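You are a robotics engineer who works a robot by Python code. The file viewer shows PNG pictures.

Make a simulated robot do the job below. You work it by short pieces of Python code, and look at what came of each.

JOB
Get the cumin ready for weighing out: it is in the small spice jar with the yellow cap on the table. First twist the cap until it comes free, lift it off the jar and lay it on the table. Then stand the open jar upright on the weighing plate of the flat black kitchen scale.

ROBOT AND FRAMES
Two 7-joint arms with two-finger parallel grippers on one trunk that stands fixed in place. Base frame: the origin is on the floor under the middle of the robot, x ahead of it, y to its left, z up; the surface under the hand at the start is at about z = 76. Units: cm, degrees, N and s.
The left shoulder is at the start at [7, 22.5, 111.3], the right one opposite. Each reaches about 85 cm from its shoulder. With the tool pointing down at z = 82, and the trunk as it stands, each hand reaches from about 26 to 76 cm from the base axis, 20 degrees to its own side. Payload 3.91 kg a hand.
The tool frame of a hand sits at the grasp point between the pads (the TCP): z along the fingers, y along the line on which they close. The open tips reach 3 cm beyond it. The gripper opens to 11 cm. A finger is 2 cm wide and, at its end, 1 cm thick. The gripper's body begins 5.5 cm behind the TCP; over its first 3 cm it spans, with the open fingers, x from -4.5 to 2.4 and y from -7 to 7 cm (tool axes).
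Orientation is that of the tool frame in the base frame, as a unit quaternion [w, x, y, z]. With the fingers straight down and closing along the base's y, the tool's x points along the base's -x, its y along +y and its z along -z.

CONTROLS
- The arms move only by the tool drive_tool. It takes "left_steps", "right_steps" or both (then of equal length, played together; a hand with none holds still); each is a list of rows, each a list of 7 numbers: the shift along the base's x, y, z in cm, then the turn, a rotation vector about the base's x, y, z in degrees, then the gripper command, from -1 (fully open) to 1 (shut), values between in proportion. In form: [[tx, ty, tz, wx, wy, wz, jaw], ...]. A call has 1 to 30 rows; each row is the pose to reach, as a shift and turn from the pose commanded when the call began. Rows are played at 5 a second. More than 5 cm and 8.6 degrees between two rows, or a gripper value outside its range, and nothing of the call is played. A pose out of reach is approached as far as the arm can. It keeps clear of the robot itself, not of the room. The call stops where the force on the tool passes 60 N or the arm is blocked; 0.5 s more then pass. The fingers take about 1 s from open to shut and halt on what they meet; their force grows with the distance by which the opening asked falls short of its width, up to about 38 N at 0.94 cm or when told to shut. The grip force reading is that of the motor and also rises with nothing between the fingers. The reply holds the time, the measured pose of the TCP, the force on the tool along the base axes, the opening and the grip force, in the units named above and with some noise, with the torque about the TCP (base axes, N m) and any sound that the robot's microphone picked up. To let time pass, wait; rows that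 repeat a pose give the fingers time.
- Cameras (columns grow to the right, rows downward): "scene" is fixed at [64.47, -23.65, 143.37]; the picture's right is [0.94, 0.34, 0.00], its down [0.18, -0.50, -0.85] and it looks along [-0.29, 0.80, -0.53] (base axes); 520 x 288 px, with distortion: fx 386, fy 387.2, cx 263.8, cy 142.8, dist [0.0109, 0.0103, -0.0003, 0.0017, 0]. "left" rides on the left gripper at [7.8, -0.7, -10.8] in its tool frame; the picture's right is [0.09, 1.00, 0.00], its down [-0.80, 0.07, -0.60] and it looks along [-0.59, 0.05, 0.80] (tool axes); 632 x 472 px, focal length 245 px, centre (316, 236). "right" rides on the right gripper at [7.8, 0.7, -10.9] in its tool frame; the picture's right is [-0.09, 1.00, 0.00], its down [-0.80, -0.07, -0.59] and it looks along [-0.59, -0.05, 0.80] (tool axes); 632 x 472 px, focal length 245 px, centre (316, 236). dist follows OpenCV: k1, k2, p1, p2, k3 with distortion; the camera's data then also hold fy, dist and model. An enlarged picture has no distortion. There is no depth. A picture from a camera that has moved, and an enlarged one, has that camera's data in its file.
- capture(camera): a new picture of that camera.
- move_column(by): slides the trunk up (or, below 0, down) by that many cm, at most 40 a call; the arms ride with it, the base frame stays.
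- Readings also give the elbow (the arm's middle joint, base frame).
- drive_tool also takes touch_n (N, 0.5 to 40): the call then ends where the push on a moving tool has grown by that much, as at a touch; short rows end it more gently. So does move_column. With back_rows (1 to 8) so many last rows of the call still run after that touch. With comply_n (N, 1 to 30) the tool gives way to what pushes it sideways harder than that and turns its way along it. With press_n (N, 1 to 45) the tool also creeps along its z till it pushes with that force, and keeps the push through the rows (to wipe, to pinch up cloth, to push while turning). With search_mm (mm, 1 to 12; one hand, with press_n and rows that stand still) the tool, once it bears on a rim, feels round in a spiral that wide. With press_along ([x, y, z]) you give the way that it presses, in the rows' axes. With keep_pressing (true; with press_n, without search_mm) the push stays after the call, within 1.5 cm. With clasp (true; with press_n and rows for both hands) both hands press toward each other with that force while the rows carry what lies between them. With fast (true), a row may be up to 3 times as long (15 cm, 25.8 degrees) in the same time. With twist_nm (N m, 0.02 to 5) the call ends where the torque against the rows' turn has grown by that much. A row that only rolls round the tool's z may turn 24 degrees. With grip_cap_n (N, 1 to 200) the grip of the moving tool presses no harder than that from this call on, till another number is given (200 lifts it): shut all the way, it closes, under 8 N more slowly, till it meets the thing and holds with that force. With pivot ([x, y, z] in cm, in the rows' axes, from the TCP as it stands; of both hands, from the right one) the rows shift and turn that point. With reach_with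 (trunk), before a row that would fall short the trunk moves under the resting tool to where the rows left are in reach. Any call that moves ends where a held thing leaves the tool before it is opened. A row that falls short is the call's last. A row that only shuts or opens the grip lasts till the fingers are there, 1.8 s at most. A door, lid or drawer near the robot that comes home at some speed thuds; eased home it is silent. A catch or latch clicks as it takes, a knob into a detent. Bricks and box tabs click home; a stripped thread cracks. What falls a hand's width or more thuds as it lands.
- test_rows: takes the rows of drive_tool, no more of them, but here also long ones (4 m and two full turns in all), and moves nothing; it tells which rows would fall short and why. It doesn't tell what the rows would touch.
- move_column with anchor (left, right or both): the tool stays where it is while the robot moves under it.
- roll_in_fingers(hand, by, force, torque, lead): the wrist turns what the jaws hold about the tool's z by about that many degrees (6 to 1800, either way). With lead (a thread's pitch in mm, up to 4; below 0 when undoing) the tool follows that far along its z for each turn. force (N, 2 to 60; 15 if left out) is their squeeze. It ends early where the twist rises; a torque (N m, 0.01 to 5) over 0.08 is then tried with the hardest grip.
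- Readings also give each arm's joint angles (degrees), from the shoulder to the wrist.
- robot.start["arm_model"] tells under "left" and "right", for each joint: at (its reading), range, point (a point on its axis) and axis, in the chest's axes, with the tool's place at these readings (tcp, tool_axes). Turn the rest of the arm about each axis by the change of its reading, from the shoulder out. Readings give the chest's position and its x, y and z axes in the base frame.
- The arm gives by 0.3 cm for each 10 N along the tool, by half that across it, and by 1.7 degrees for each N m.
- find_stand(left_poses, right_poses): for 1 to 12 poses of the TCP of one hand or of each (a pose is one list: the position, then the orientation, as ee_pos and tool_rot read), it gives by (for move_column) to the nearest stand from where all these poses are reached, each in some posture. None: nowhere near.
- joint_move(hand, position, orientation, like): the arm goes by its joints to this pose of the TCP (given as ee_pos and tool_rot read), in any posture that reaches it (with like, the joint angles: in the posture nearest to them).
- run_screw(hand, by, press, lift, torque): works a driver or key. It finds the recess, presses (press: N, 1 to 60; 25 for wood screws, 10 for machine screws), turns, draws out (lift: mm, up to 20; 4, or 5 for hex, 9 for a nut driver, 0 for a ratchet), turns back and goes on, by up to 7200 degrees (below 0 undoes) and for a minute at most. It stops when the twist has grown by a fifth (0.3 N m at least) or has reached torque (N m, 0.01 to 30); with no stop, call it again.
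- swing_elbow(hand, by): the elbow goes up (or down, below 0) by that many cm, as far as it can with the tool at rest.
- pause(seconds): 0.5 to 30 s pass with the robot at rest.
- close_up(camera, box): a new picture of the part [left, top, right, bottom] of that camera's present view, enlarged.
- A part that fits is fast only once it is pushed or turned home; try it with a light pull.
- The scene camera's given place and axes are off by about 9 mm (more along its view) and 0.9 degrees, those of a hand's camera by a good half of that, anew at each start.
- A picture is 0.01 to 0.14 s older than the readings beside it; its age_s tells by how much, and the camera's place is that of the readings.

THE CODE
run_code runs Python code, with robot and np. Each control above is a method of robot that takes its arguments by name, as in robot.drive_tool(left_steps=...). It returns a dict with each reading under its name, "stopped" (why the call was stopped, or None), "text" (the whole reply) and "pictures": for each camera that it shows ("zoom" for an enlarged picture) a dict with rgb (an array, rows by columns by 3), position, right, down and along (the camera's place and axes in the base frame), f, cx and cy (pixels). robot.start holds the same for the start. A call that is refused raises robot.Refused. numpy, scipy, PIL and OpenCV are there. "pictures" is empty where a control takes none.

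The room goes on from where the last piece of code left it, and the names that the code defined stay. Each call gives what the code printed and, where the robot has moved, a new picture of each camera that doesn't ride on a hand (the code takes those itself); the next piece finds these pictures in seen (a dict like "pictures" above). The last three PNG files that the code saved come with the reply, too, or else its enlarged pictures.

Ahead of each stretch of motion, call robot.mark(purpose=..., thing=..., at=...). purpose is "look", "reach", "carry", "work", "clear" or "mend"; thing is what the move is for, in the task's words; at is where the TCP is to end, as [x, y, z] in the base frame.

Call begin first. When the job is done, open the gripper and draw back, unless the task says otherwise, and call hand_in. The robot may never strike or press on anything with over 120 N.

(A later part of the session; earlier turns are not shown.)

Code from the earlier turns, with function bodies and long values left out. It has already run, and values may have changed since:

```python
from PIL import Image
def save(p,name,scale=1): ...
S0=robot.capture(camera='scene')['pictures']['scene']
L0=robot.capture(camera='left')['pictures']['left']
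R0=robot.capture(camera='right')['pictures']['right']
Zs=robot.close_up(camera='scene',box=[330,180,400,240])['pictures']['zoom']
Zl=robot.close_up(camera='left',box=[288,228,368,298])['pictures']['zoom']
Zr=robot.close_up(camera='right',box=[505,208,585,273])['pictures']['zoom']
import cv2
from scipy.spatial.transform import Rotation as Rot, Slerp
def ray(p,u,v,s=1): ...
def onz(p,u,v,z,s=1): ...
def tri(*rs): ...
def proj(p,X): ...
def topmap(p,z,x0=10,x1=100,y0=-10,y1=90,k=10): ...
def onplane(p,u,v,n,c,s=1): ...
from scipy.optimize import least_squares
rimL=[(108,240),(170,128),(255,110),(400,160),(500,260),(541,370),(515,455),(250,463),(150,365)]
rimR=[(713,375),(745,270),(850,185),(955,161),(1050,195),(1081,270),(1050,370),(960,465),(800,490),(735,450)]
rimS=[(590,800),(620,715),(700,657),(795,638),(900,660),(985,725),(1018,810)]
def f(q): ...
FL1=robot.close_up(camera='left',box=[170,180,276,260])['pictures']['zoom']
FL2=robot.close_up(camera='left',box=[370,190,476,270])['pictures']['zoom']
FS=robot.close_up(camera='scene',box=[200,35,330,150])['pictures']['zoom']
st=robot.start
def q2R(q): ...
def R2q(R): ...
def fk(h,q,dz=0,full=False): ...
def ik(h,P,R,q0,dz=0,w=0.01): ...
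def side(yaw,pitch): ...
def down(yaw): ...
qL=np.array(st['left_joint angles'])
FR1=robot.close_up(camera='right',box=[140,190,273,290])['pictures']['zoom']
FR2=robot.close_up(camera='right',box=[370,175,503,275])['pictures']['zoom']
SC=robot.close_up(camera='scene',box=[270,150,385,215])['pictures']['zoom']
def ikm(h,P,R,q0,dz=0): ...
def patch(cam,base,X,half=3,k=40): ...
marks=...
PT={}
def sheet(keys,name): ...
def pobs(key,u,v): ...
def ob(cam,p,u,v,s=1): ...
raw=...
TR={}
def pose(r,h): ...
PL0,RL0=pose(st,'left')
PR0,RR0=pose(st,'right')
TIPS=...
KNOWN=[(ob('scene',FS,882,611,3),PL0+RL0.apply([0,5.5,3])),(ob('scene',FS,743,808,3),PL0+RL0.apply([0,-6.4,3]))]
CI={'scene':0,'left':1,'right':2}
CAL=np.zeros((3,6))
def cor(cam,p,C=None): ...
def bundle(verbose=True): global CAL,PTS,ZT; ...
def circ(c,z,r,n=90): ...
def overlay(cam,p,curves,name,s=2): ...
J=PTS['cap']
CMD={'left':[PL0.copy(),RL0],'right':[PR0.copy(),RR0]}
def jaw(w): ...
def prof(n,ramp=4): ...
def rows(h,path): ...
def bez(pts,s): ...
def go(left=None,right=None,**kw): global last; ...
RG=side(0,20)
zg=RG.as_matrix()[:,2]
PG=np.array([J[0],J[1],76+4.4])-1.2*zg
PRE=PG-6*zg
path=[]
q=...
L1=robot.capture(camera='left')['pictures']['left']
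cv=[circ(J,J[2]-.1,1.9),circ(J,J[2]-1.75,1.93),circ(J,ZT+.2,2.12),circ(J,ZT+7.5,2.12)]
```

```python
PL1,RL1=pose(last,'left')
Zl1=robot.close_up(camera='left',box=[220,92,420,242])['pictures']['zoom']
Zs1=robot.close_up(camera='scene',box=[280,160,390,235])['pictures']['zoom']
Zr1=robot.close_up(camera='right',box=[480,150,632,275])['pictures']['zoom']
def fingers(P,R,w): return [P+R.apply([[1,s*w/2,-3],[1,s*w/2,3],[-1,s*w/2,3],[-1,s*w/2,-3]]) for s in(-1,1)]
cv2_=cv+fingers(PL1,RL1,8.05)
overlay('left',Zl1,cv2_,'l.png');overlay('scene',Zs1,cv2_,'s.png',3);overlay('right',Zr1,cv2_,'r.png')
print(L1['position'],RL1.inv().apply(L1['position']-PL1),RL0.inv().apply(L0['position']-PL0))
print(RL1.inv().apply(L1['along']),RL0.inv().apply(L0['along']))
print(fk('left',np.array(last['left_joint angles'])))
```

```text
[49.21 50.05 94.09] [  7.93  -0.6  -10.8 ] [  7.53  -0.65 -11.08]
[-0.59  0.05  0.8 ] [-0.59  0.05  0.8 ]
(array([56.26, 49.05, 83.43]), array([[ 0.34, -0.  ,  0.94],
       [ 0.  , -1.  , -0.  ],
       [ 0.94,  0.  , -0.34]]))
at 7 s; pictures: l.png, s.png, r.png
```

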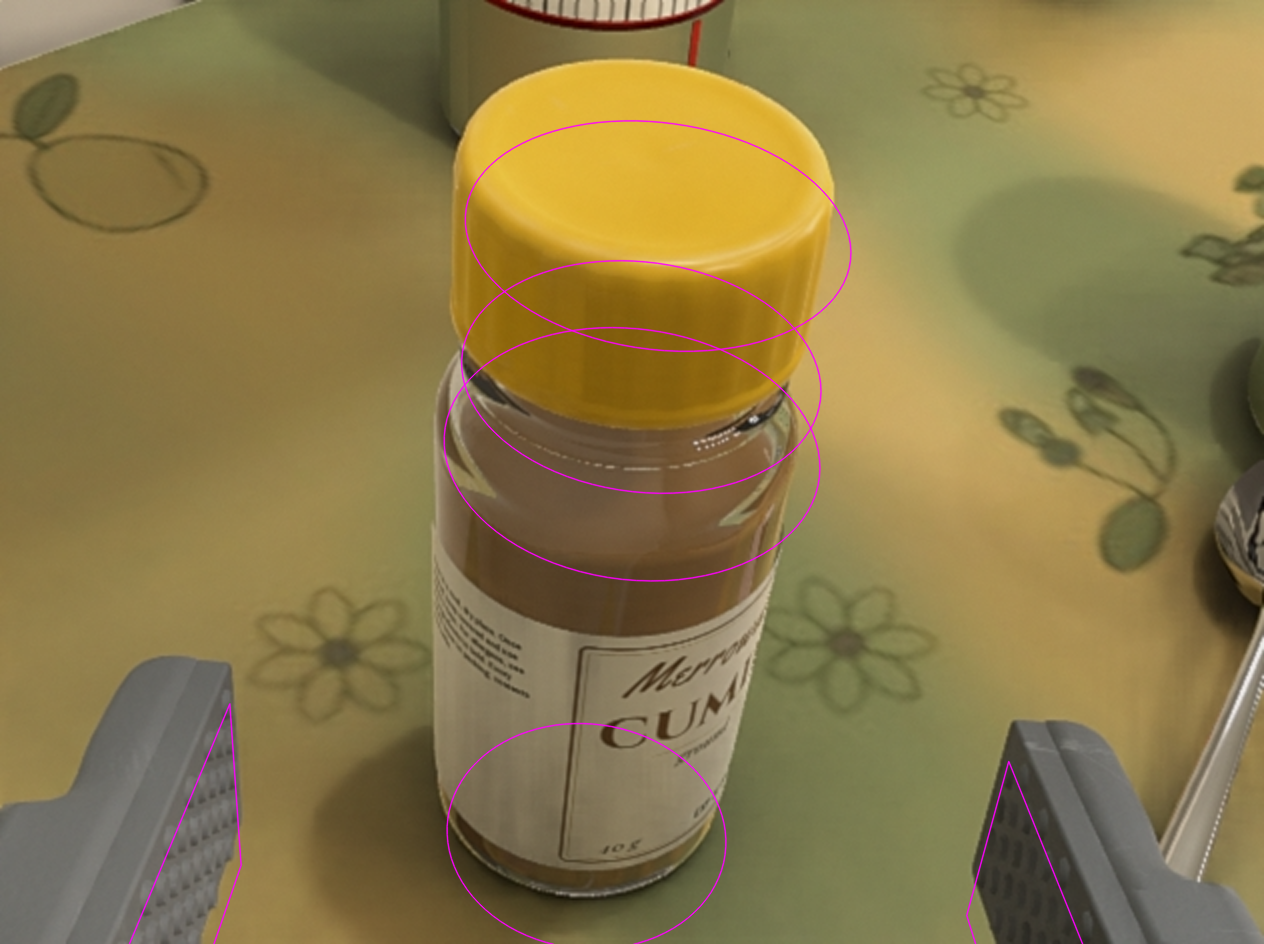

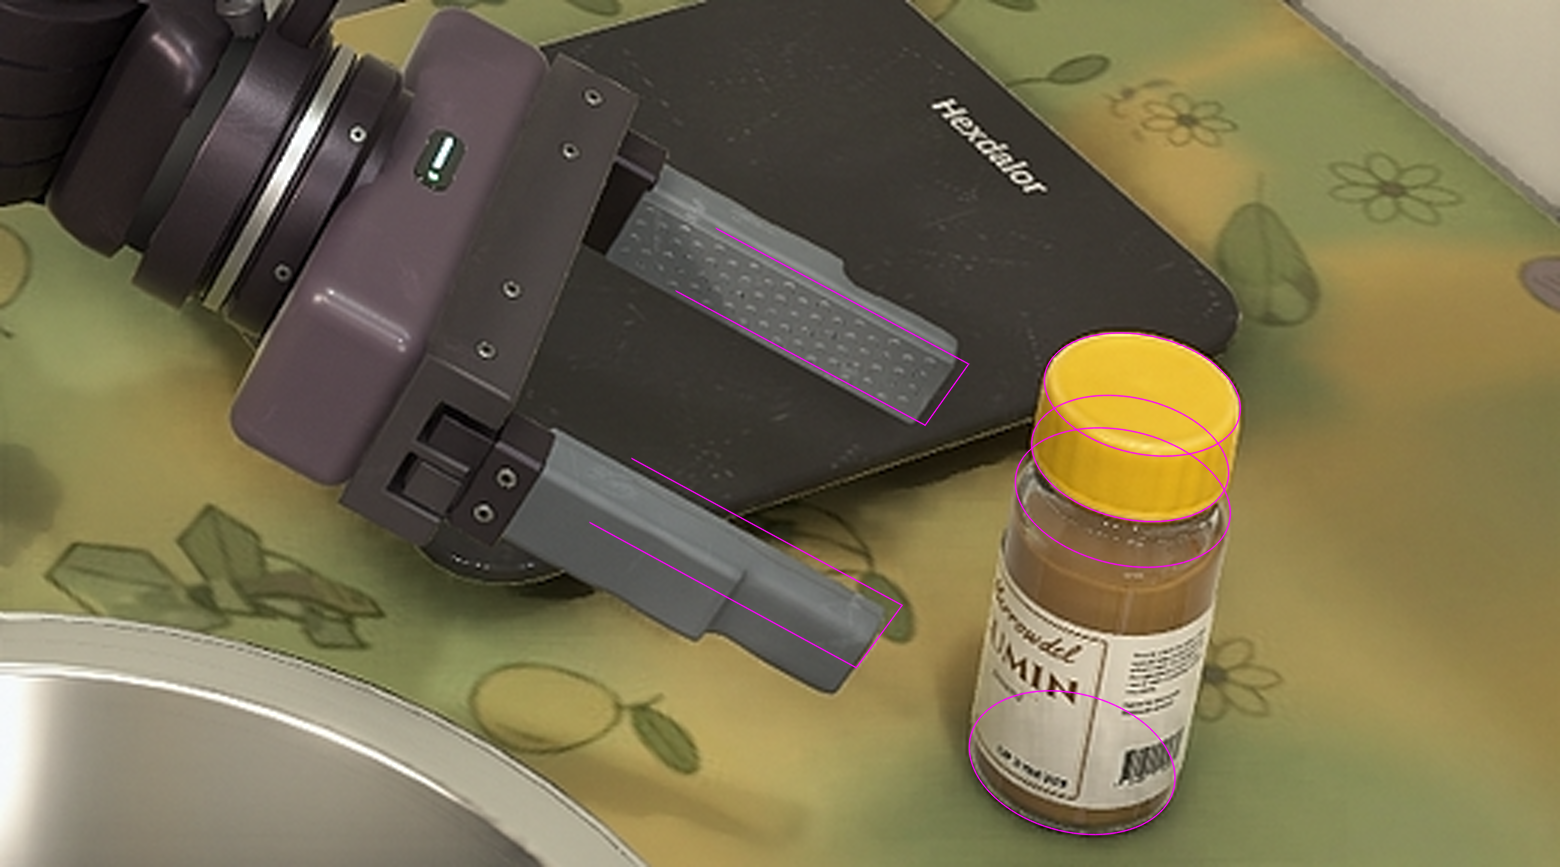

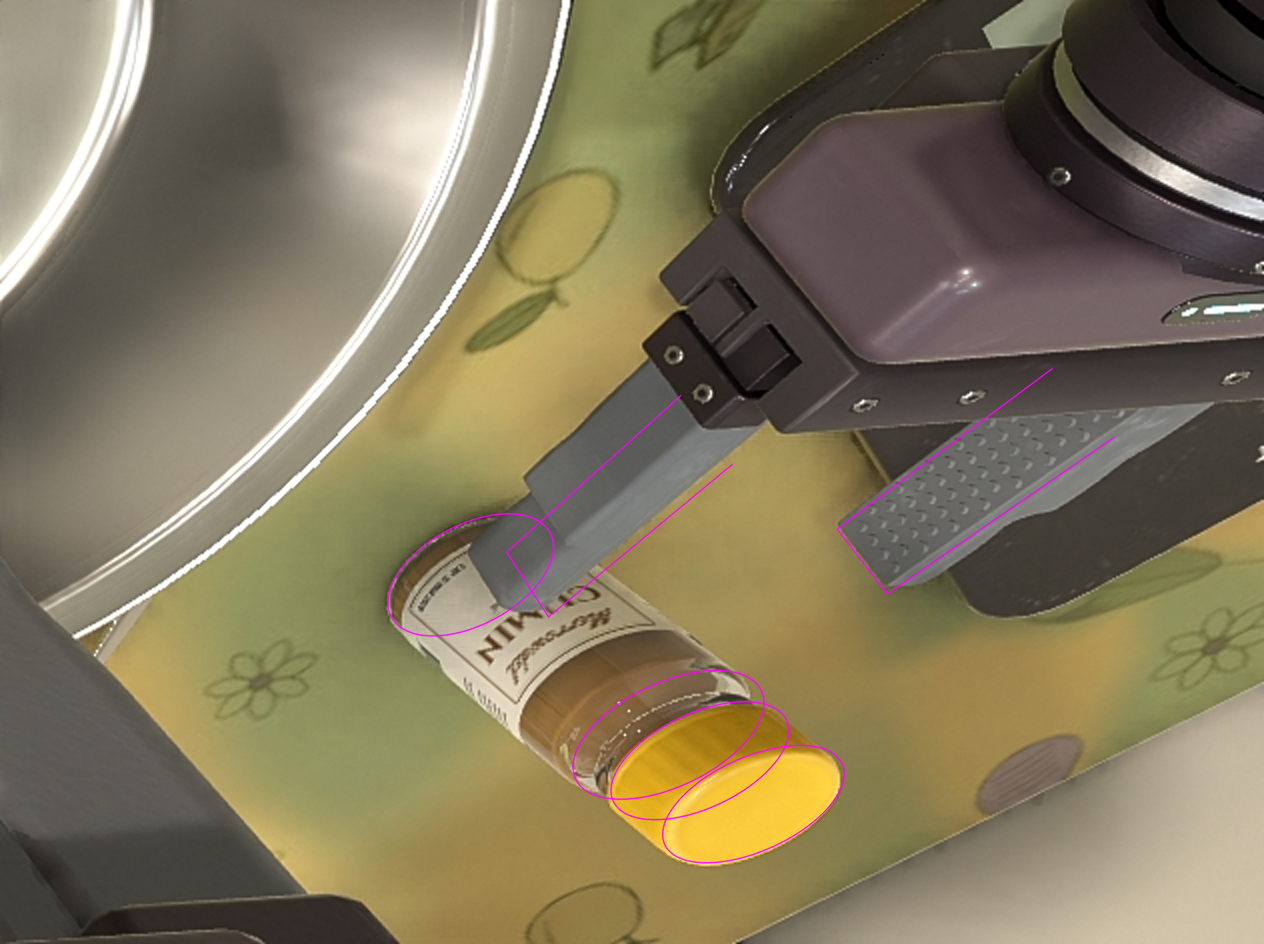

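```python
print(Zr1['position'],R0['position'])
NOM={'left':np.array([7.8,-.7,-10.8]),'right':np.array([7.8,.7,-10.9])}
NR={'left':RL0.as_matrix().T@np.c_[L0['right'],L0['down'],L0['along']],'right':RR0.as_matrix().T@np.c_[R0['right'],R0['down'],R0['along']]}
VIEWS=[('left',L0,PL0,RL0),('right',R0,PR0,RR0),('left',L1,PL1,RL1)]
def vid(cam,p):
    d=[np.linalg.norm(v[1]['position']-p['position'])+10*np.linalg.norm(v[1]['along']-p['along']) if v[0]==cam else 1e9 for v in VIEWS];assert min(d)<.5;return int(np.argmin(d))
DV=np.zeros((3,6));CAL[1:]=0
def tpose(i,D=None):
    d=(DV if D is None else D)[i];return VIEWS[i][2]+d[:3],cv2.Rodrigues(np.radians(d[3:]))[0]@VIEWS[i][3].as_matrix()
def campose(cam,i,C,D):
    c=C[CI[cam]];dR=cv2.Rodrigues(np.radians(c[3:]))[0]
    if cam=='scene':
        M=np.c_[S0['right'],S0['down'],S0['along']];return S0['position']+M@c[:3],M@dR
    P,R=tpose(i,D);return P+R@(NOM[cam]+c[:3]),R@NR[cam]@dR
def cor(cam,p):
    q=dict(p);q['position'],M=campose(cam,None if cam=='scene' else vid(cam,p),CAL,DV);q['right'],q['down'],q['along']=M.T;return q
# tool points: (observation, view of the hand, (x in half widths, y, z beyond tip), sigma)
TP=[(o,0 if o[0]=='left' else 1,(a,b*5.5,0),.04) for o,_,_,(a,b) in TIPS]
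TP+=[(KNOWN[0][0],0,(0,5.5,0),.08),(KNOWN[1][0],0,(0,-6.4,0),.15)]
TP+=[(ob('left',Zl1,231,661,2),2,(1,-4.02,0),.04),(ob('left',Zl1,241,822,2),2,(-1,-4.02,0),.05),(ob('left',Zl1,1012,719,2),2,(1,4.02,0),.04),(ob('left',Zl1,971,872,2),2,(-1,4.02,0),.05)]
TP+=[(ob('scene',Zs1,915,424,3),2,(-1,-4.02,0),.06),(ob('right',Zr1,836,527,2),2,(-1,-4.02,0),.06),(ob('right',Zr1,886,592,2),2,(1,-4.02,0),.06)]
TR[0]['obs'].append(ob('left',Zl1,847,643,2));TR['f2']['obs'].append(ob('left',Zl1,339,653,2));TR['cap']['obs'].append(ob('left',Zl1,642,155,2))
TR[1]['obs'].append(pobs((1,'left',1),392,89))
TR['f3']=dict(kind='table',obs=[ob('left',Zl1,974,92,2),ob('left',Zl,411,753,2),ob('scene',S0,1230,737,3)])
TR['f4']=dict(kind='table',obs=[ob('left',L1,170,331,2),ob('right',Zr1,1213,648,2),ob('scene',Zs1,1392,189,3)])
TR['f5']=dict(kind='table',obs=[ob('left',L1,83,405,2),ob('scene',Zs1,1187,120,3)])
def bundle():
    global CAL,ZT,PTS,DV
    DV=np.vstack([DV,np.zeros((len(VIEWS)-len(DV),6))]);nv=len(VIEWS)
    keys=list(TR);X0=[tri(*[ray(cor(c,p),*uv) for c,p,uv in TR[k]['obs']])[0] for k in keys]
    def pre(o):
        c,p,uv=o;d=np.c_[p['right'],p['down'],p['along']].T@ray(p,*uv)[1];return (-1 if c=='scene' else vid(c,p)),d
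    O=[(j,*pre(o)) for j,k in enumerate(keys) for o in TR[k]['obs']];oj,oi,od=map(np.array,zip(*O))
    T=[(*pre(o),v,x,s) for o,v,x,s in TP];ti,td,tv,tx,ts=map(np.array,zip(*T))
    tb=[j for j,k in enumerate(keys) if TR[k]['kind']=='table']
    def f(x):
        C=x[:18].reshape(3,6);zt,w,l=x[18:21];D=x[21:21+6*nv].reshape(-1,6);P=x[21+6*nv:].reshape(-1,3)
        cp=[campose(VIEWS[i][0],i,C,D) for i in range(nv)]+[campose('scene',None,C,D)];cO,cM=map(np.array,zip(*cp))
        tP,tR=map(np.array,zip(*[tpose(i,D) for i in range(nv)]))
        X=tP[tv]+np.einsum('nij,nj->ni',tR[tv],tx*[w,1,1]+[0,0,l])
        return np.concatenate([C[0]/[.7,.7,1.2,.7,.7,.7],C[1]/.4,C[2]/.4,[(zt-76)/.5,(w-1)/.1,(l-3)/.08],(D/[.2,.2,.2,.2,.2,.2]).ravel(),(P[tb,2]-zt)/.02,
          (np.cross(P[oj]-cO[oi],np.einsum('nij,nj->ni',cM[oi],od))/.06).ravel(),(np.cross(X-cO[ti],np.einsum('nij,nj->ni',cM[ti],td))/ts[:,None]).ravel()])
    r=least_squares(f,np.r_[CAL.ravel(),76,1,3,DV.ravel(),np.ravel(X0)],method='lm');x=r.x
    CAL=x[:18].reshape(3,6);ZT=x[18];DV=x[21:21+6*nv].reshape(-1,6);PTS=dict(zip(keys,x[21+6*nv:].reshape(-1,3)))
    print(CAL,x[18:21],'\n',DV,'rms',np.sqrt(np.mean(r.fun**2)),np.abs(r.fun).max());print({k:PTS[k] for k in keys if TR[k]['kind']=='free'})
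bundle()
J=PTS['cap'];cv=[circ(J,J[2]-.1,1.9),circ(J,J[2]-1.75,1.93),circ(J,ZT+.2,2.12),circ(J,ZT+7.5,2.12)]
P_,R_=tpose(2);overlay('left',Zl1,cv+fingers(P_,Rot.from_matrix(R_),8.05),'l.png');print('jar from TCP',J-P_)
```

```text
[ 29.2    6.06 120.86] [ 29.18   6.03 120.87]
[[-0.01  1.01  0.31  0.3   0.21  0.11]
 [ 1.08  0.33  0.67 -2.38 -1.79  0.5 ]
 [-0.46  0.29  0.68  0.23 -0.36  0.23]] [76.88  0.96  2.99] 
 [[-0.25 -0.23  0.03  0.32  1.99  0.03]
 [-0.05  0.73 -0.02  0.04  0.08 -0.2 ]
 [ 0.29 -0.46 -0.08  1.51  2.82  0.42]] rms 3.9930722521654 28.925902740988274
{11: array([45.62, 55.92, 78.73]), 12: array([48.99, 53.89, 78.64]), 'cap': array([63.15, 48.86, 86.41])}
jar from TCP [ 6.25 -0.05  3.57]
at 7 s; pictures: l.png
```

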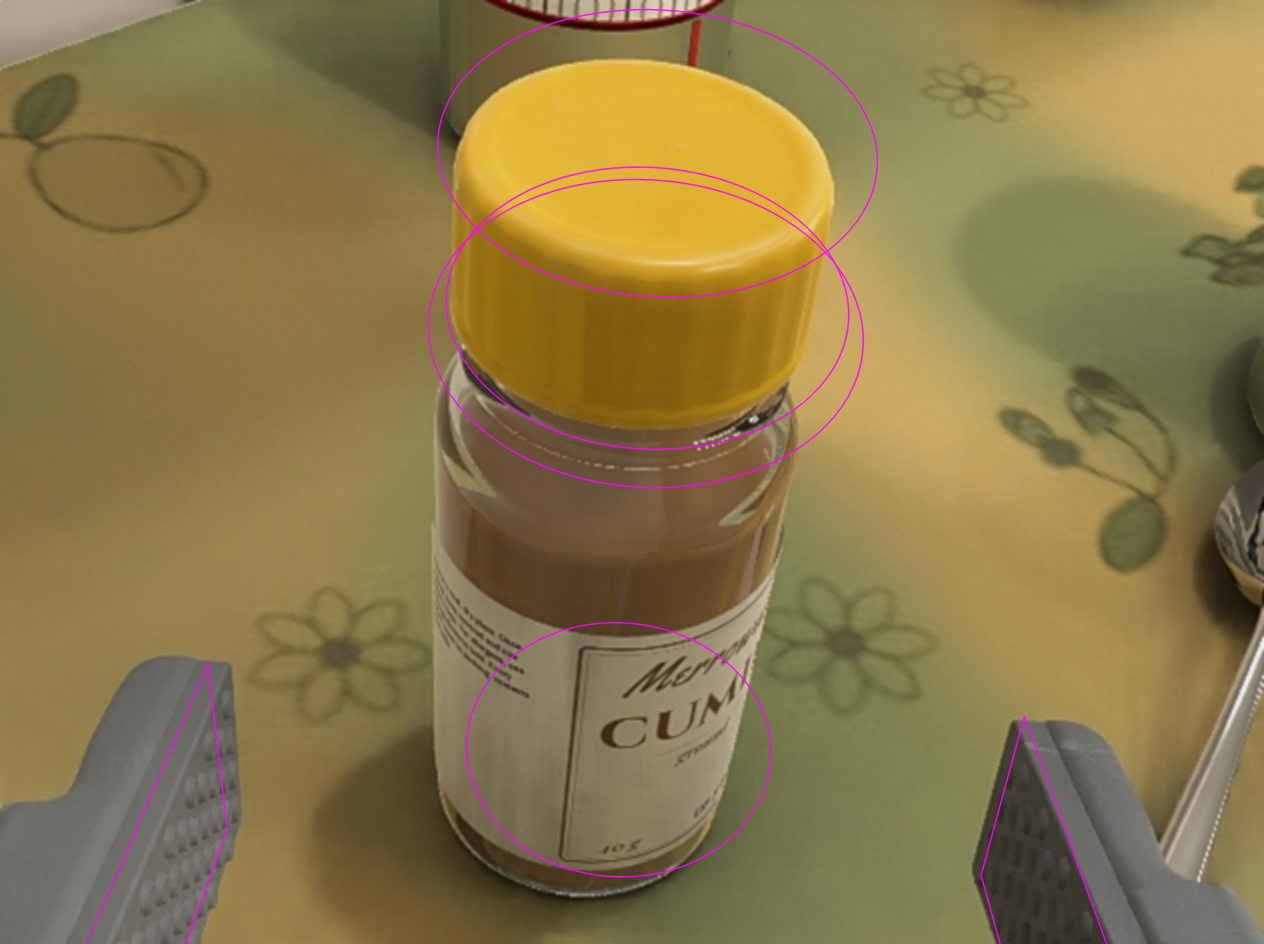

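```python
TR['f3']['obs']=TR['f3']['obs'][1:];CAL[:]=0;DV[:]=0
bundle()
J=PTS['cap'];cv=[circ(J,J[2]-.1,1.9),circ(J,J[2]-1.75,1.93),circ(J,ZT+.2,2.12),circ(J,ZT+7.5,2.12)]
P_,R_=tpose(2);overlay('left',Zl1,cv+fingers(P_,Rot.from_matrix(R_),8.05),'l.png');print('jar from TCP',J-P_)
```

```text
[[-0.11  0.12 -0.23 -0.32  0.37 -0.36]
 [ 0.69 -0.12 -0.29  0.28 -0.25  0.19]
 [-0.36  0.18  0.71 -0.14  0.04  0.02]] [75.91  0.96  2.97] 
 [[ 0.06  0.   -0.01  0.04  0.14 -0.06]
 [-0.    0.15  0.01 -0.08 -0.02  0.12]
 [-0.05 -0.14  0.02  0.05  0.12  0.  ]] rms 0.3929426121250603 1.7697415487058
{11: array([45.74, 56.86, 77.73]), 12: array([49.2 , 54.75, 77.74]), 'cap': array([63.54, 49.45, 86.18])}
jar from TCP [6.98 0.22 3.24]
at 7 s; pictures: l.png
```

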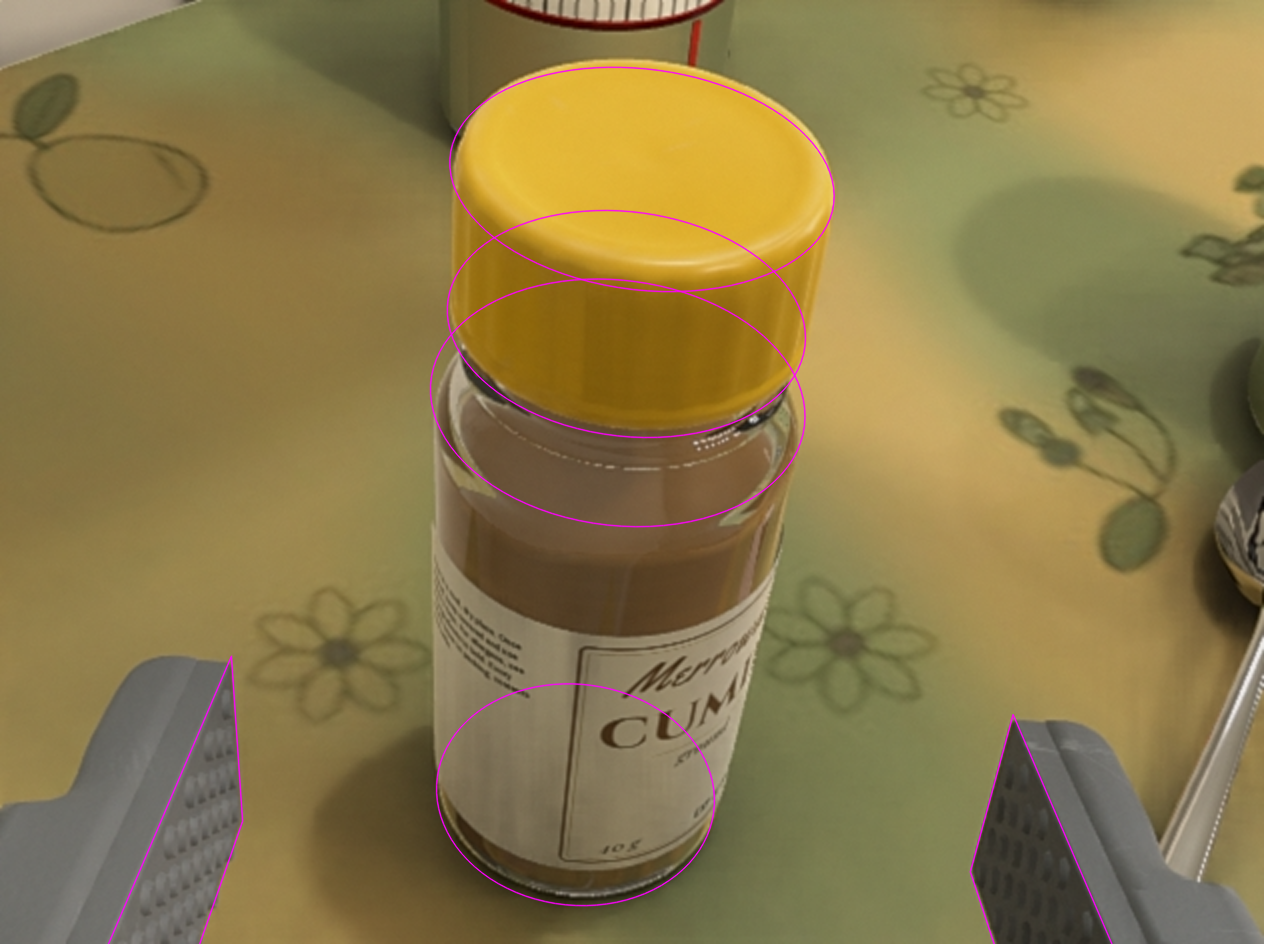

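```python
PG=np.array([PRE[0]+6.98-.05,PRE[1]+.19,80.35])-1.0*zg
P0=CMD['left'][0]
path=[(P0+(PG-P0)*s,RG,jaw(8-1.2*s)) for s in prof(6,3)]+[(PG,RG,jaw(5.4)),(PG,RG,1.0)]
go(left=path)
PL2,RL2=pose(last,'left')
L2=robot.capture(camera='left')['pictures']['left'];save(L2,'l.png',2)
Zs2=robot.close_up(camera='scene',box=[290,165,400,240])['pictures']['zoom'];overlay('scene',Zs2,cv,'s.png',3)
```

```text
clock: 9.6
left_ee_pos: [62.5, 49.66, 80.85]
left_tool_rot: [0.0, 0.82, -0.001, 0.572]
left_wrist_force: [0.0, -0.3, 0.6]
left_mean force: [0.05, 0.26, -0.07]
left_torque: [-0.02, 0.0, 0.0]
left_grip_width: 4.13
left_grip_force: 37.6
left_joint angles: [5.8, 66.3, -21.7, 84.3, -2.2, -4.4, -112.0]
left_elbow: [9.89, 49.69, 99.11]
right_ee_pos: [37.21, 5.41, 109.96]
right_tool_rot: [-0.001, 0.001, 1.0, -0.001]
right_wrist_force: [-0.3, 0.1, 0.2]
right_mean force: [0.08, 0.06, -0.01]
right_torque: [-0.01, 0.03, 0.01]
right_grip_width: 11.0
right_grip_force: 0.0
right_joint angles: [154.6, 3.1, -112.8, 98.1, -59.2, 61.1, -170.9]
right_elbow: [20.66, -22.39, 138.03]
left joints allow a turn about the tool's z of: [70.0, -360.0]
trunk travel left (down, up): [-60.8, 33.2]
chest position: [0.31, 0.36, 111.4]
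chest axes: [[1.0, 0.0, -0.0033], [0.0, 1.0, -0.0025], [0.0033, 0.0025, 1.0]]
at 10 s; pictures: scene, l.png, s.png
```

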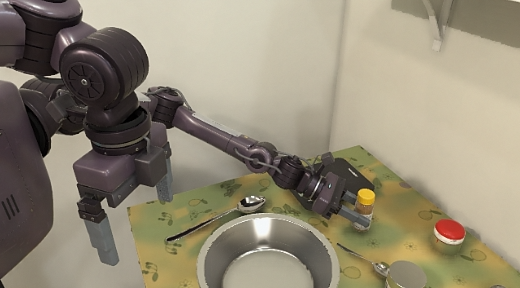

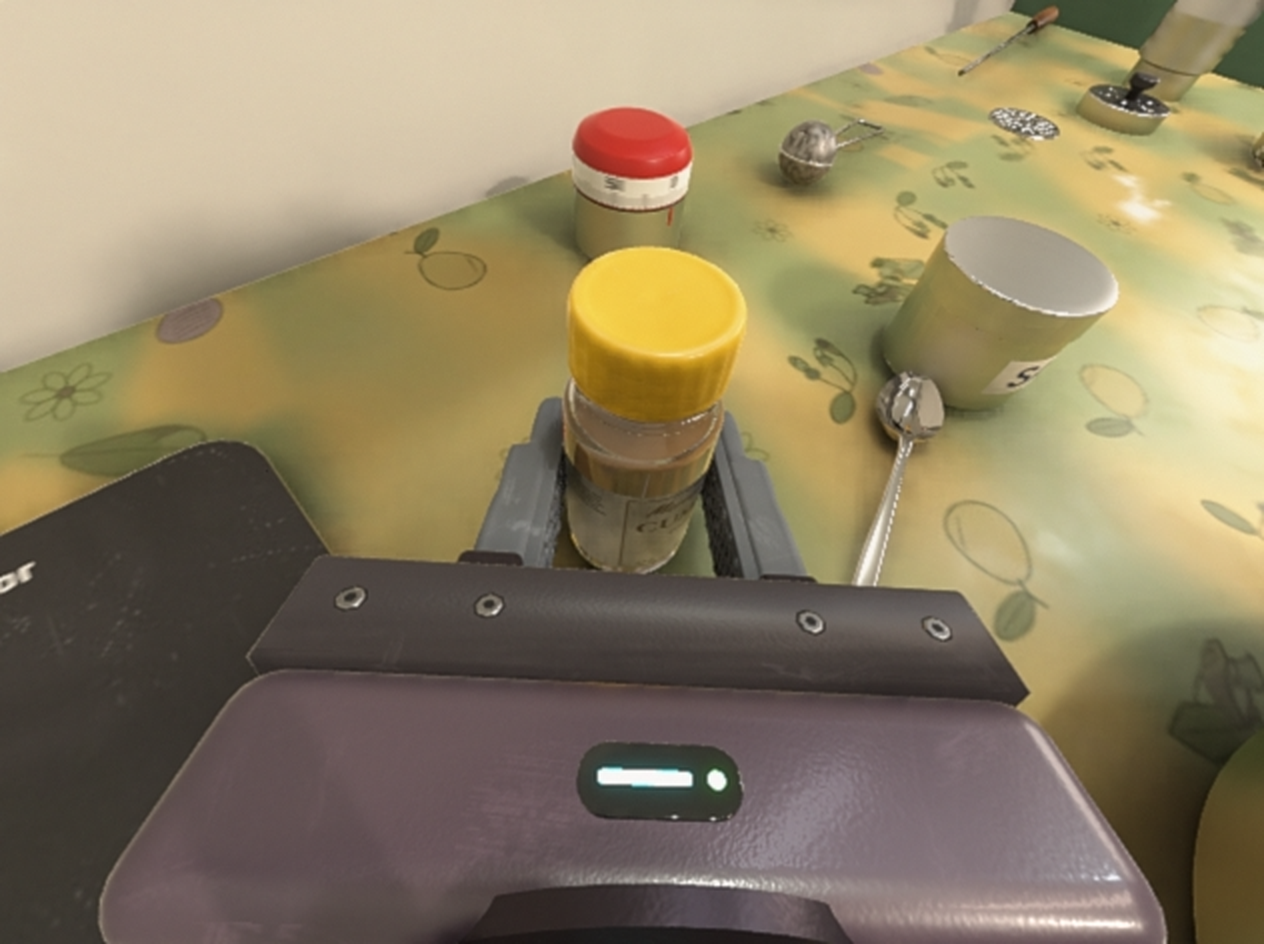

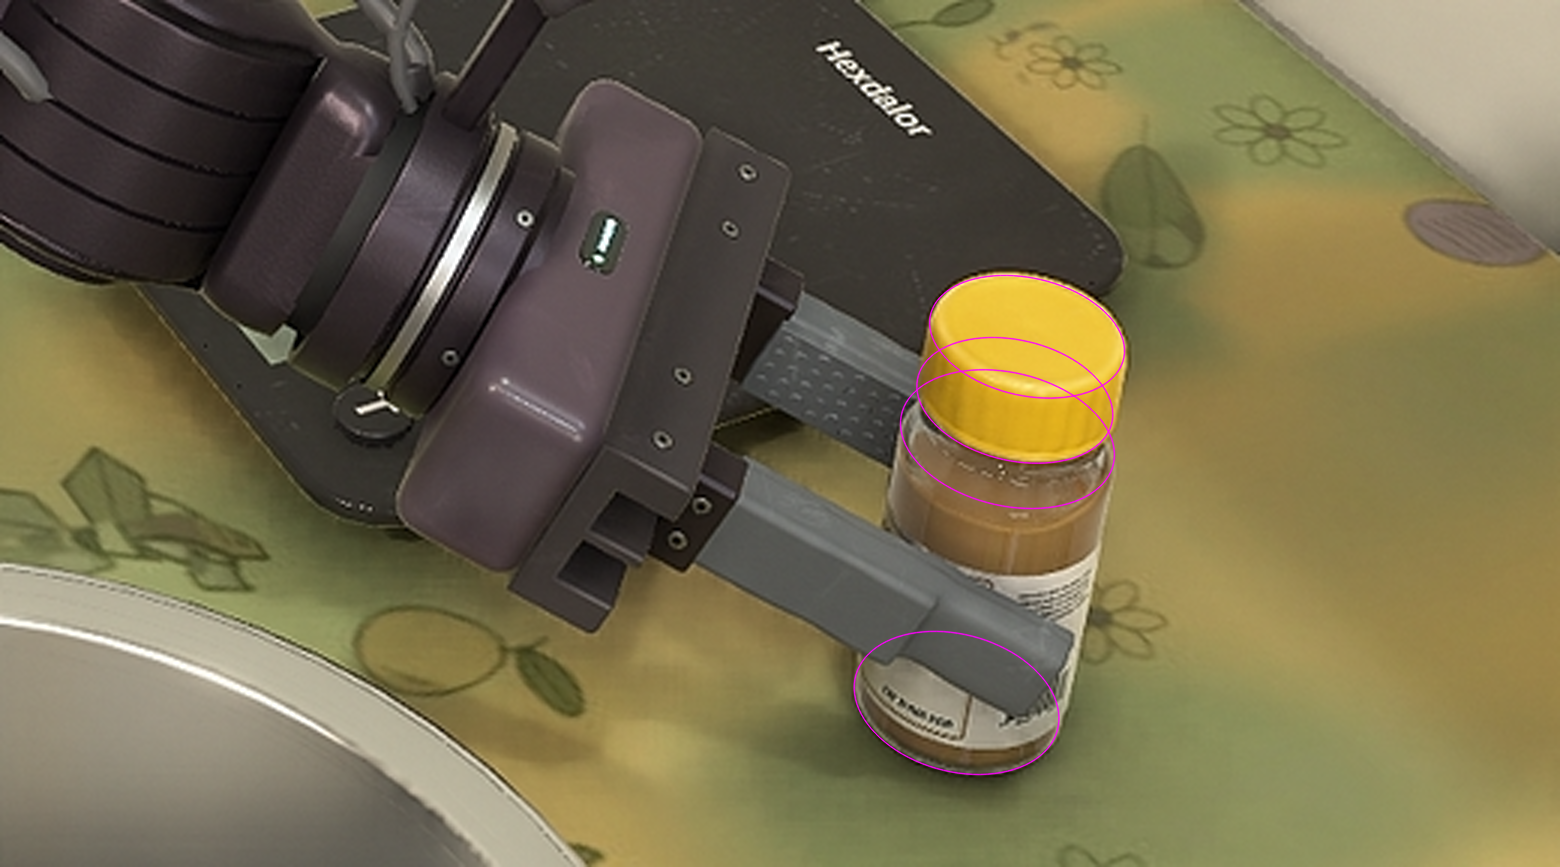

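```python
def addview(h,p,r):
    global DV
    VIEWS.append((h,p,*pose(r,h)));DV=np.vstack([DV,np.zeros(6)]);return len(VIEWS)-1
def intool(h,p):
    q=dict(p);c=CAL[CI[h]];q['position']=NOM[h]+c[:3];q['right'],q['down'],q['along']=(NR[h]@cv2.Rodrigues(np.radians(c[3:]))[0]).T;return q
def yellow(p):
    hsv=cv2.cvtColor(np.asarray(p['rgb']).astype('uint8'),cv2.COLOR_RGB2HSV)
    m=((hsv[...,0]>17)&(hsv[...,0]<30)&(hsv[...,1]>172)&(hsv[...,2]>85)).astype('uint8');m=cv2.morphologyEx(m,cv2.MORPH_OPEN,np.ones((5,5)))
    c=max(cv2.findContours(m,cv2.RETR_EXTERNAL,cv2.CHAIN_APPROX_NONE)[0],key=cv2.contourArea);return c[:,0].astype(float)
ANG=np.linspace(0,2*np.pi,48,endpoint=False);DIRS=np.c_[np.cos(ANG),np.sin(ANG)]
def capmodel(c,r=1.93,h=1.72): return np.vstack([circ(c,c[2],r-.2),circ(c,c[2]-.06,r-.06),circ(c,c[2]-.2,r),circ(c,c[2]-h+.05,r),circ(c,c[2]-h,r-.04)])
def draw(p,q,curves,name,s=2):
    im=cv2.resize(np.asarray(p['rgb']).astype('uint8'),None,fx=s,fy=s,interpolation=cv2.INTER_CUBIC)
    for c in curves: cv2.polylines(im,[(((proj(q,c)+.5)*s-.5)*16).astype('int32')],False,(255,0,255),1,cv2.LINE_AA,4)
    Image.fromarray(im).save(name)
BOXL=[200,105,450,292]
Zl2=robot.close_up(camera='left',box=BOXL)['pictures']['zoom'];q=intool('left',Zl2);sup=(yellow(Zl2)@DIRS.T).max(0)
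r=least_squares(lambda x:(proj(q,RL2.inv().apply(capmodel(x[:3],1.93,x[3])))@DIRS.T).max(0)-sup,[1,0,5.4,1.7],loss='soft_l1');print(r.x,np.std(r.fun),J-PL2)
c=r.x[:3];JARC=[RL2.inv().apply(k) for k in(circ(c,c[2]-.1,1.9),circ(c,c[2]-r.x[3],1.93),circ(c,c[2]-10.1,2.1))]
draw(Zl2,q,JARC,'l.png');CAPT=RL2.inv().apply(c)
def f(q): return [np.linalg.norm(onz(cor(c_,p),u,v,q[2],s)[:2]-q[:2])-q[3] for c_,p,pts,s in(('left',L0,rimL,2),('right',R0,rimR,2),('scene',S0,rimS,3)) for u,v in pts]
r=least_squares(f,[48,26,84,13]);print('bowl',r.x,np.std(r.fun));BOWL=r.x
RM=side(-45,20);CAPM=np.array([48.5,11,98.]);PM=CAPM-RM.apply(CAPT);HOV=CAPM+[0,0,5]
pl=[];pr=[]
for s in prof(26,4):
    sy=np.clip((s-.1)/.9,0,1)
    pl.append((bez([PG,PG+[0,0,15],PG+[-4,-7,13],PM+[3,11,0.5],PM],s),side(-45*sy,20),1.))
    pr.append((bez([PR0,[HOV[0]-2,HOV[1]-3,110],HOV],s),down(-330*s),jaw(11-5*s)))
q=np.array(last['left_joint angles'])
for (P,R,g),(P2,_,_) in list(zip(pl,pr))[1::2]:
    q,e=ik('left',P,R,q);cp=P+R.apply(CAPT);print(cp-[0,0,10.25],'rim gap %.1f'%(np.linalg.norm(cp[:2]-BOWL[:2])-BOWL[3]),'wrist',fk('left',q,full=True)[2][5],q.round(0),P2)
print(robot.test_rows(left_steps=rows('left',pl),right_steps=rows('right',pr))['text'])
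```

```text
[ 1.51 -0.01  5.11  1.9 ] 1.6099514439662763 [ 1.04 -0.21  5.33]
bowl [47.92 25.4  83.16 13.87] 0.18828743161609135
[64.12 49.54 77.41] rim gap 15.2 wrist [44.77 49.54 89.04] [   7.   67.  -21.   85.   -4.   -5. -111.] [ 37.79   5.54 109.97]
[63.86 49.05 80.97] rim gap 14.7 wrist [44.52 49.2  92.6 ] [   5.   72.  -18.   90.   -6.   -7. -107.] [ 39.13   5.95 109.9 ]
[63.23 47.73 83.92] rim gap 13.2 wrist [43.95 49.34 95.55] [   2.   78.  -16.   93.   -7.   -3. -103.] [ 40.55   6.41 109.72]
[62.25 45.67 85.92] rim gap 11.0 wrist [43.16 48.73 97.56] [ -1.  84. -15.  97.  -5.  -1. -98.] [ 41.87   6.89 109.43]
[60.96 42.88 87.19] rim gap 7.9 wrist [42.16 47.39 98.82] [ -3.  92. -18. 102.   1.   1. -93.] [ 43.07   7.36 109.04]
[59.41 39.43 87.91] rim gap 4.3 wrist [41.   45.35 99.54] [ -2.  97. -23. 107.   5.   2. -91.] [ 44.17   7.85 108.54]
[57.65 35.39 88.25] rim gap 0.1 wrist [39.74 42.69 99.88] [ -1. 100. -25. 113.   8.   2. -91.] [ 45.15   8.34 107.93]
[55.76 30.88 88.33] rim gap -4.3 wrist [38.45 39.52 99.96] [ -1. 101. -25. 118.   8.   0. -93.] [ 46.02   8.83 107.22]
[53.82 26.08 88.26] rim gap -7.9 wrist [37.21 36.01 99.9 ] [ -2.  99. -23. 124.   6.  -2. -96.] [ 46.79   9.33 106.4 ]
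[51.94 21.17 88.12] rim gap -8.0 wrist [36.13 32.33 99.76] [  -2.   93.  -21.  128.    0.   -4. -101.] [ 47.44   9.84 105.47]
[50.22 16.39 87.96] rim gap -4.6 wrist [35.3  28.72 99.59] [   3.   83.  -22.  131.   -9.   -7. -106.] [ 47.98  10.35 104.44]
[48.95 12.52 87.81] rim gap -0.9 wrist [34.88 25.81 99.45] [   8.   75.  -25.  133.  -15.  -10. -110.] [ 48.36  10.8  103.45]
[48.5  11.   87.75] rim gap 0.5 wrist [34.82 24.68 99.38] [  10.   72.  -27.  133.  -18.  -11. -111.] [ 48.5  11.  103. ]
right hand would fall short: row 15, 16, 17, 18, 19, 20, 21, 22, 23, 24, 25, 26 (row 15: the arm would meet the robot's body; short by 0.2 cm and 133.0 degrees; another posture of the arm reaches the last pose; with reach_with the robot looks for a place from which the rows are in reach)
at 10 s; pictures: scene, l.png
```

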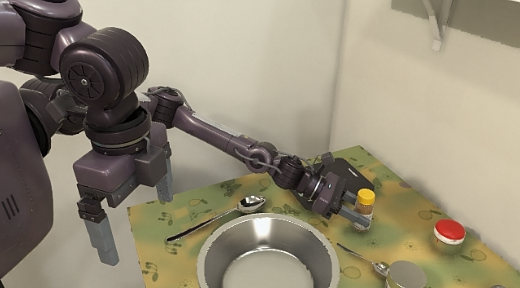

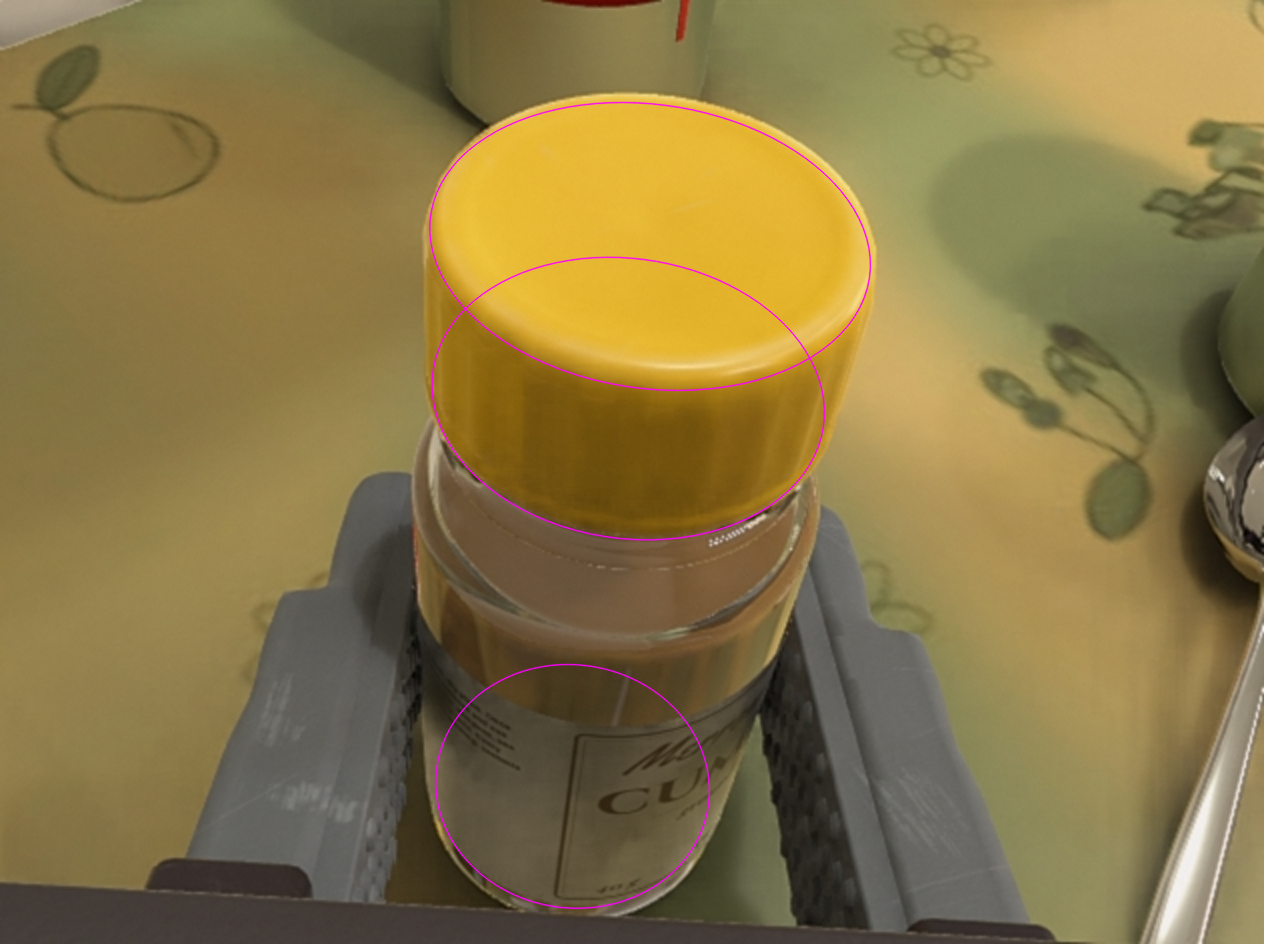

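```python
def rows(h,path):
    P0,R0_=CMD[h];out=[];prev=np.zeros(3)
    for P,R,g in path:
        v=(R*R0_.inv()).as_rotvec(degrees=True);n=np.linalg.norm(v)
        if n>1e-6: v=min([v/n*(n+360*k) for k in(-2,-1,0,1)],key=lambda w:np.linalg.norm(w-prev))
        prev=v;out.append([*map(float,P-P0),*map(float,v),float(g)])
    return out
CMD['right'][1]=down(0)
q=intool('left',Zl2)
r=least_squares(lambda x:(proj(q,RL2.inv().apply(capmodel([x[0],x[1],5.35],x[2],x[3])))@DIRS.T).max(0)-sup,[1,0,1.9,1.7],loss='soft_l1');print(r.x,np.std(r.fun))
c=np.array([*r.x[:2],5.35]);CAPR,CAPH=r.x[2:];CAPT=RL2.inv().apply(c);JARC=[RL2.inv().apply(k) for k in(circ(c,c[2]-.15,CAPR),circ(c,c[2]-CAPH,CAPR),circ(c,c[2]-10.1,2.08))]
PM=CAPM-RM.apply(CAPT)
pl=[];pr=[]
for s in prof(26,4):
    sy=np.clip((s-.1)/.9,0,1)
    pl.append((bez([PG,PG+[0,0,15],PG+[-4,-7,13],PM+[3,11,0.5],PM],s),side(-45*sy,20),1.))
    pr.append((bez([PR0,[HOV[0]-2,HOV[1]-3,110],HOV],s),down(-330*s),jaw(11-5*s)))
print(np.array(rows('right',pr))[12:17])
print(robot.test_rows(left_steps=rows('left',pl),right_steps=rows('right',pr))['text'])
print(robot.test_rows(right_steps=rows('right',pr))['text'])
```

```text
[1.2  0.02 1.86 1.84] 1.5908048945634148
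[[   7.48    2.72   -1.73    0.      0.   -165.     -0.55]
 [   7.96    2.97   -2.05    0.      0.   -179.35   -0.51]
 [   8.41    3.21   -2.4     0.      0.   -193.7    -0.47]
 [   8.83    3.46   -2.76    0.      0.   -208.04   -0.43]
 [   9.23    3.71   -3.16    0.      0.   -222.39   -0.39]]
every row is in reach
every row is in reach
at 10 s; pictures: scene
```

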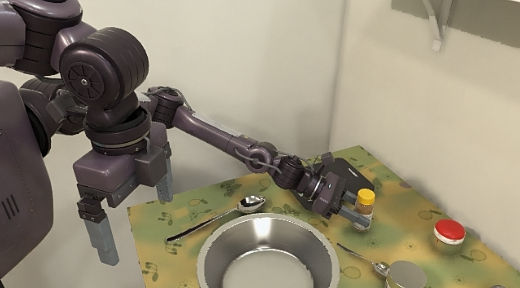

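```python
robot.mark(purpose='carry',thing='spice jar with the yellow cap',at=PM.tolist())
try: go(left=pl,right=pr)
except robot.Refused as e:
    print('refused',e);go(left=pl,right=pr,fast=True)
PL3,RL3=pose(last,'left');PR3,RR3=pose(last,'right');r3=last
L3=robot.capture(camera='left')['pictures']['left'];R3=robot.capture(camera='right')['pictures']['right']
vl=addview('left',L3,last);vr=addview('right',R3,last)
cv=[PL3+RL3.apply(k) for k in JARC]+fingers(PL3,RL3,4.15)+fingers(PR3,RR3,last['right_grip_width'])
Zl3=robot.close_up(camera='left',box=[170,40,490,280])['pictures']['zoom'];overlay('left',Zl3,cv,'l.png')
Zr3=robot.close_up(camera='right',box=[230,130,400,257])['pictures']['zoom'];overlay('right',Zr3,cv,'r.png')
Zs3=robot.close_up(camera='scene',box=[180,215,310,288])['pictures']['zoom'];overlay('scene',Zs3,cv,'s.png',3)
```

```text
refused row 3 steps farther than a row can; nothing moved
clock: 11.6
left_ee_pos: [61.36, 47.13, 89.87]
left_tool_rot: [0.033, 0.82, -0.046, 0.569]
left_wrist_force: [0.3, -0.2, -0.2]
left_torque: [0.0, 0.01, 0.03]
left_grip_width: 0.0
left_grip_force: 21.7
left_joint angles: [-0.7, 82.0, -14.5, 96.1, -5.8, -2.7, -99.2]
left_elbow: [9.07, 52.03, 106.78]
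right_ee_pos: [41.04, 6.6, 109.68]
right_tool_rot: [0.001, 0.604, 0.797, -0.002]
right_wrist_force: [0.5, 0.0, 0.4]
right_torque: [0.01, 0.0, 0.01]
right_grip_width: 9.81
right_grip_force: 0.0
right_joint angles: [147.3, -1.7, -111.9, 86.6, -70.6, 58.5, -108.4]
right_elbow: [23.84, -19.93, 135.96]
left joints allow a turn about the tool's z of: [70.0, -360.0]
right joints allow a turn about the tool's z of: [280.0, -110.0]
trunk travel left (down, up): [-60.8, 33.2]
chest position: [0.31, 0.36, 111.44]
chest axes: [[1.0, 0.0, -0.0033], [0.0, 1.0, -0.0026], [0.0033, 0.0026, 1.0]]
stopped in row 7 (left hand): the held thing left the tool; the commanded pose is now the measured one
at 12 s; pictures: scene, l.png, r.png, s.png
```

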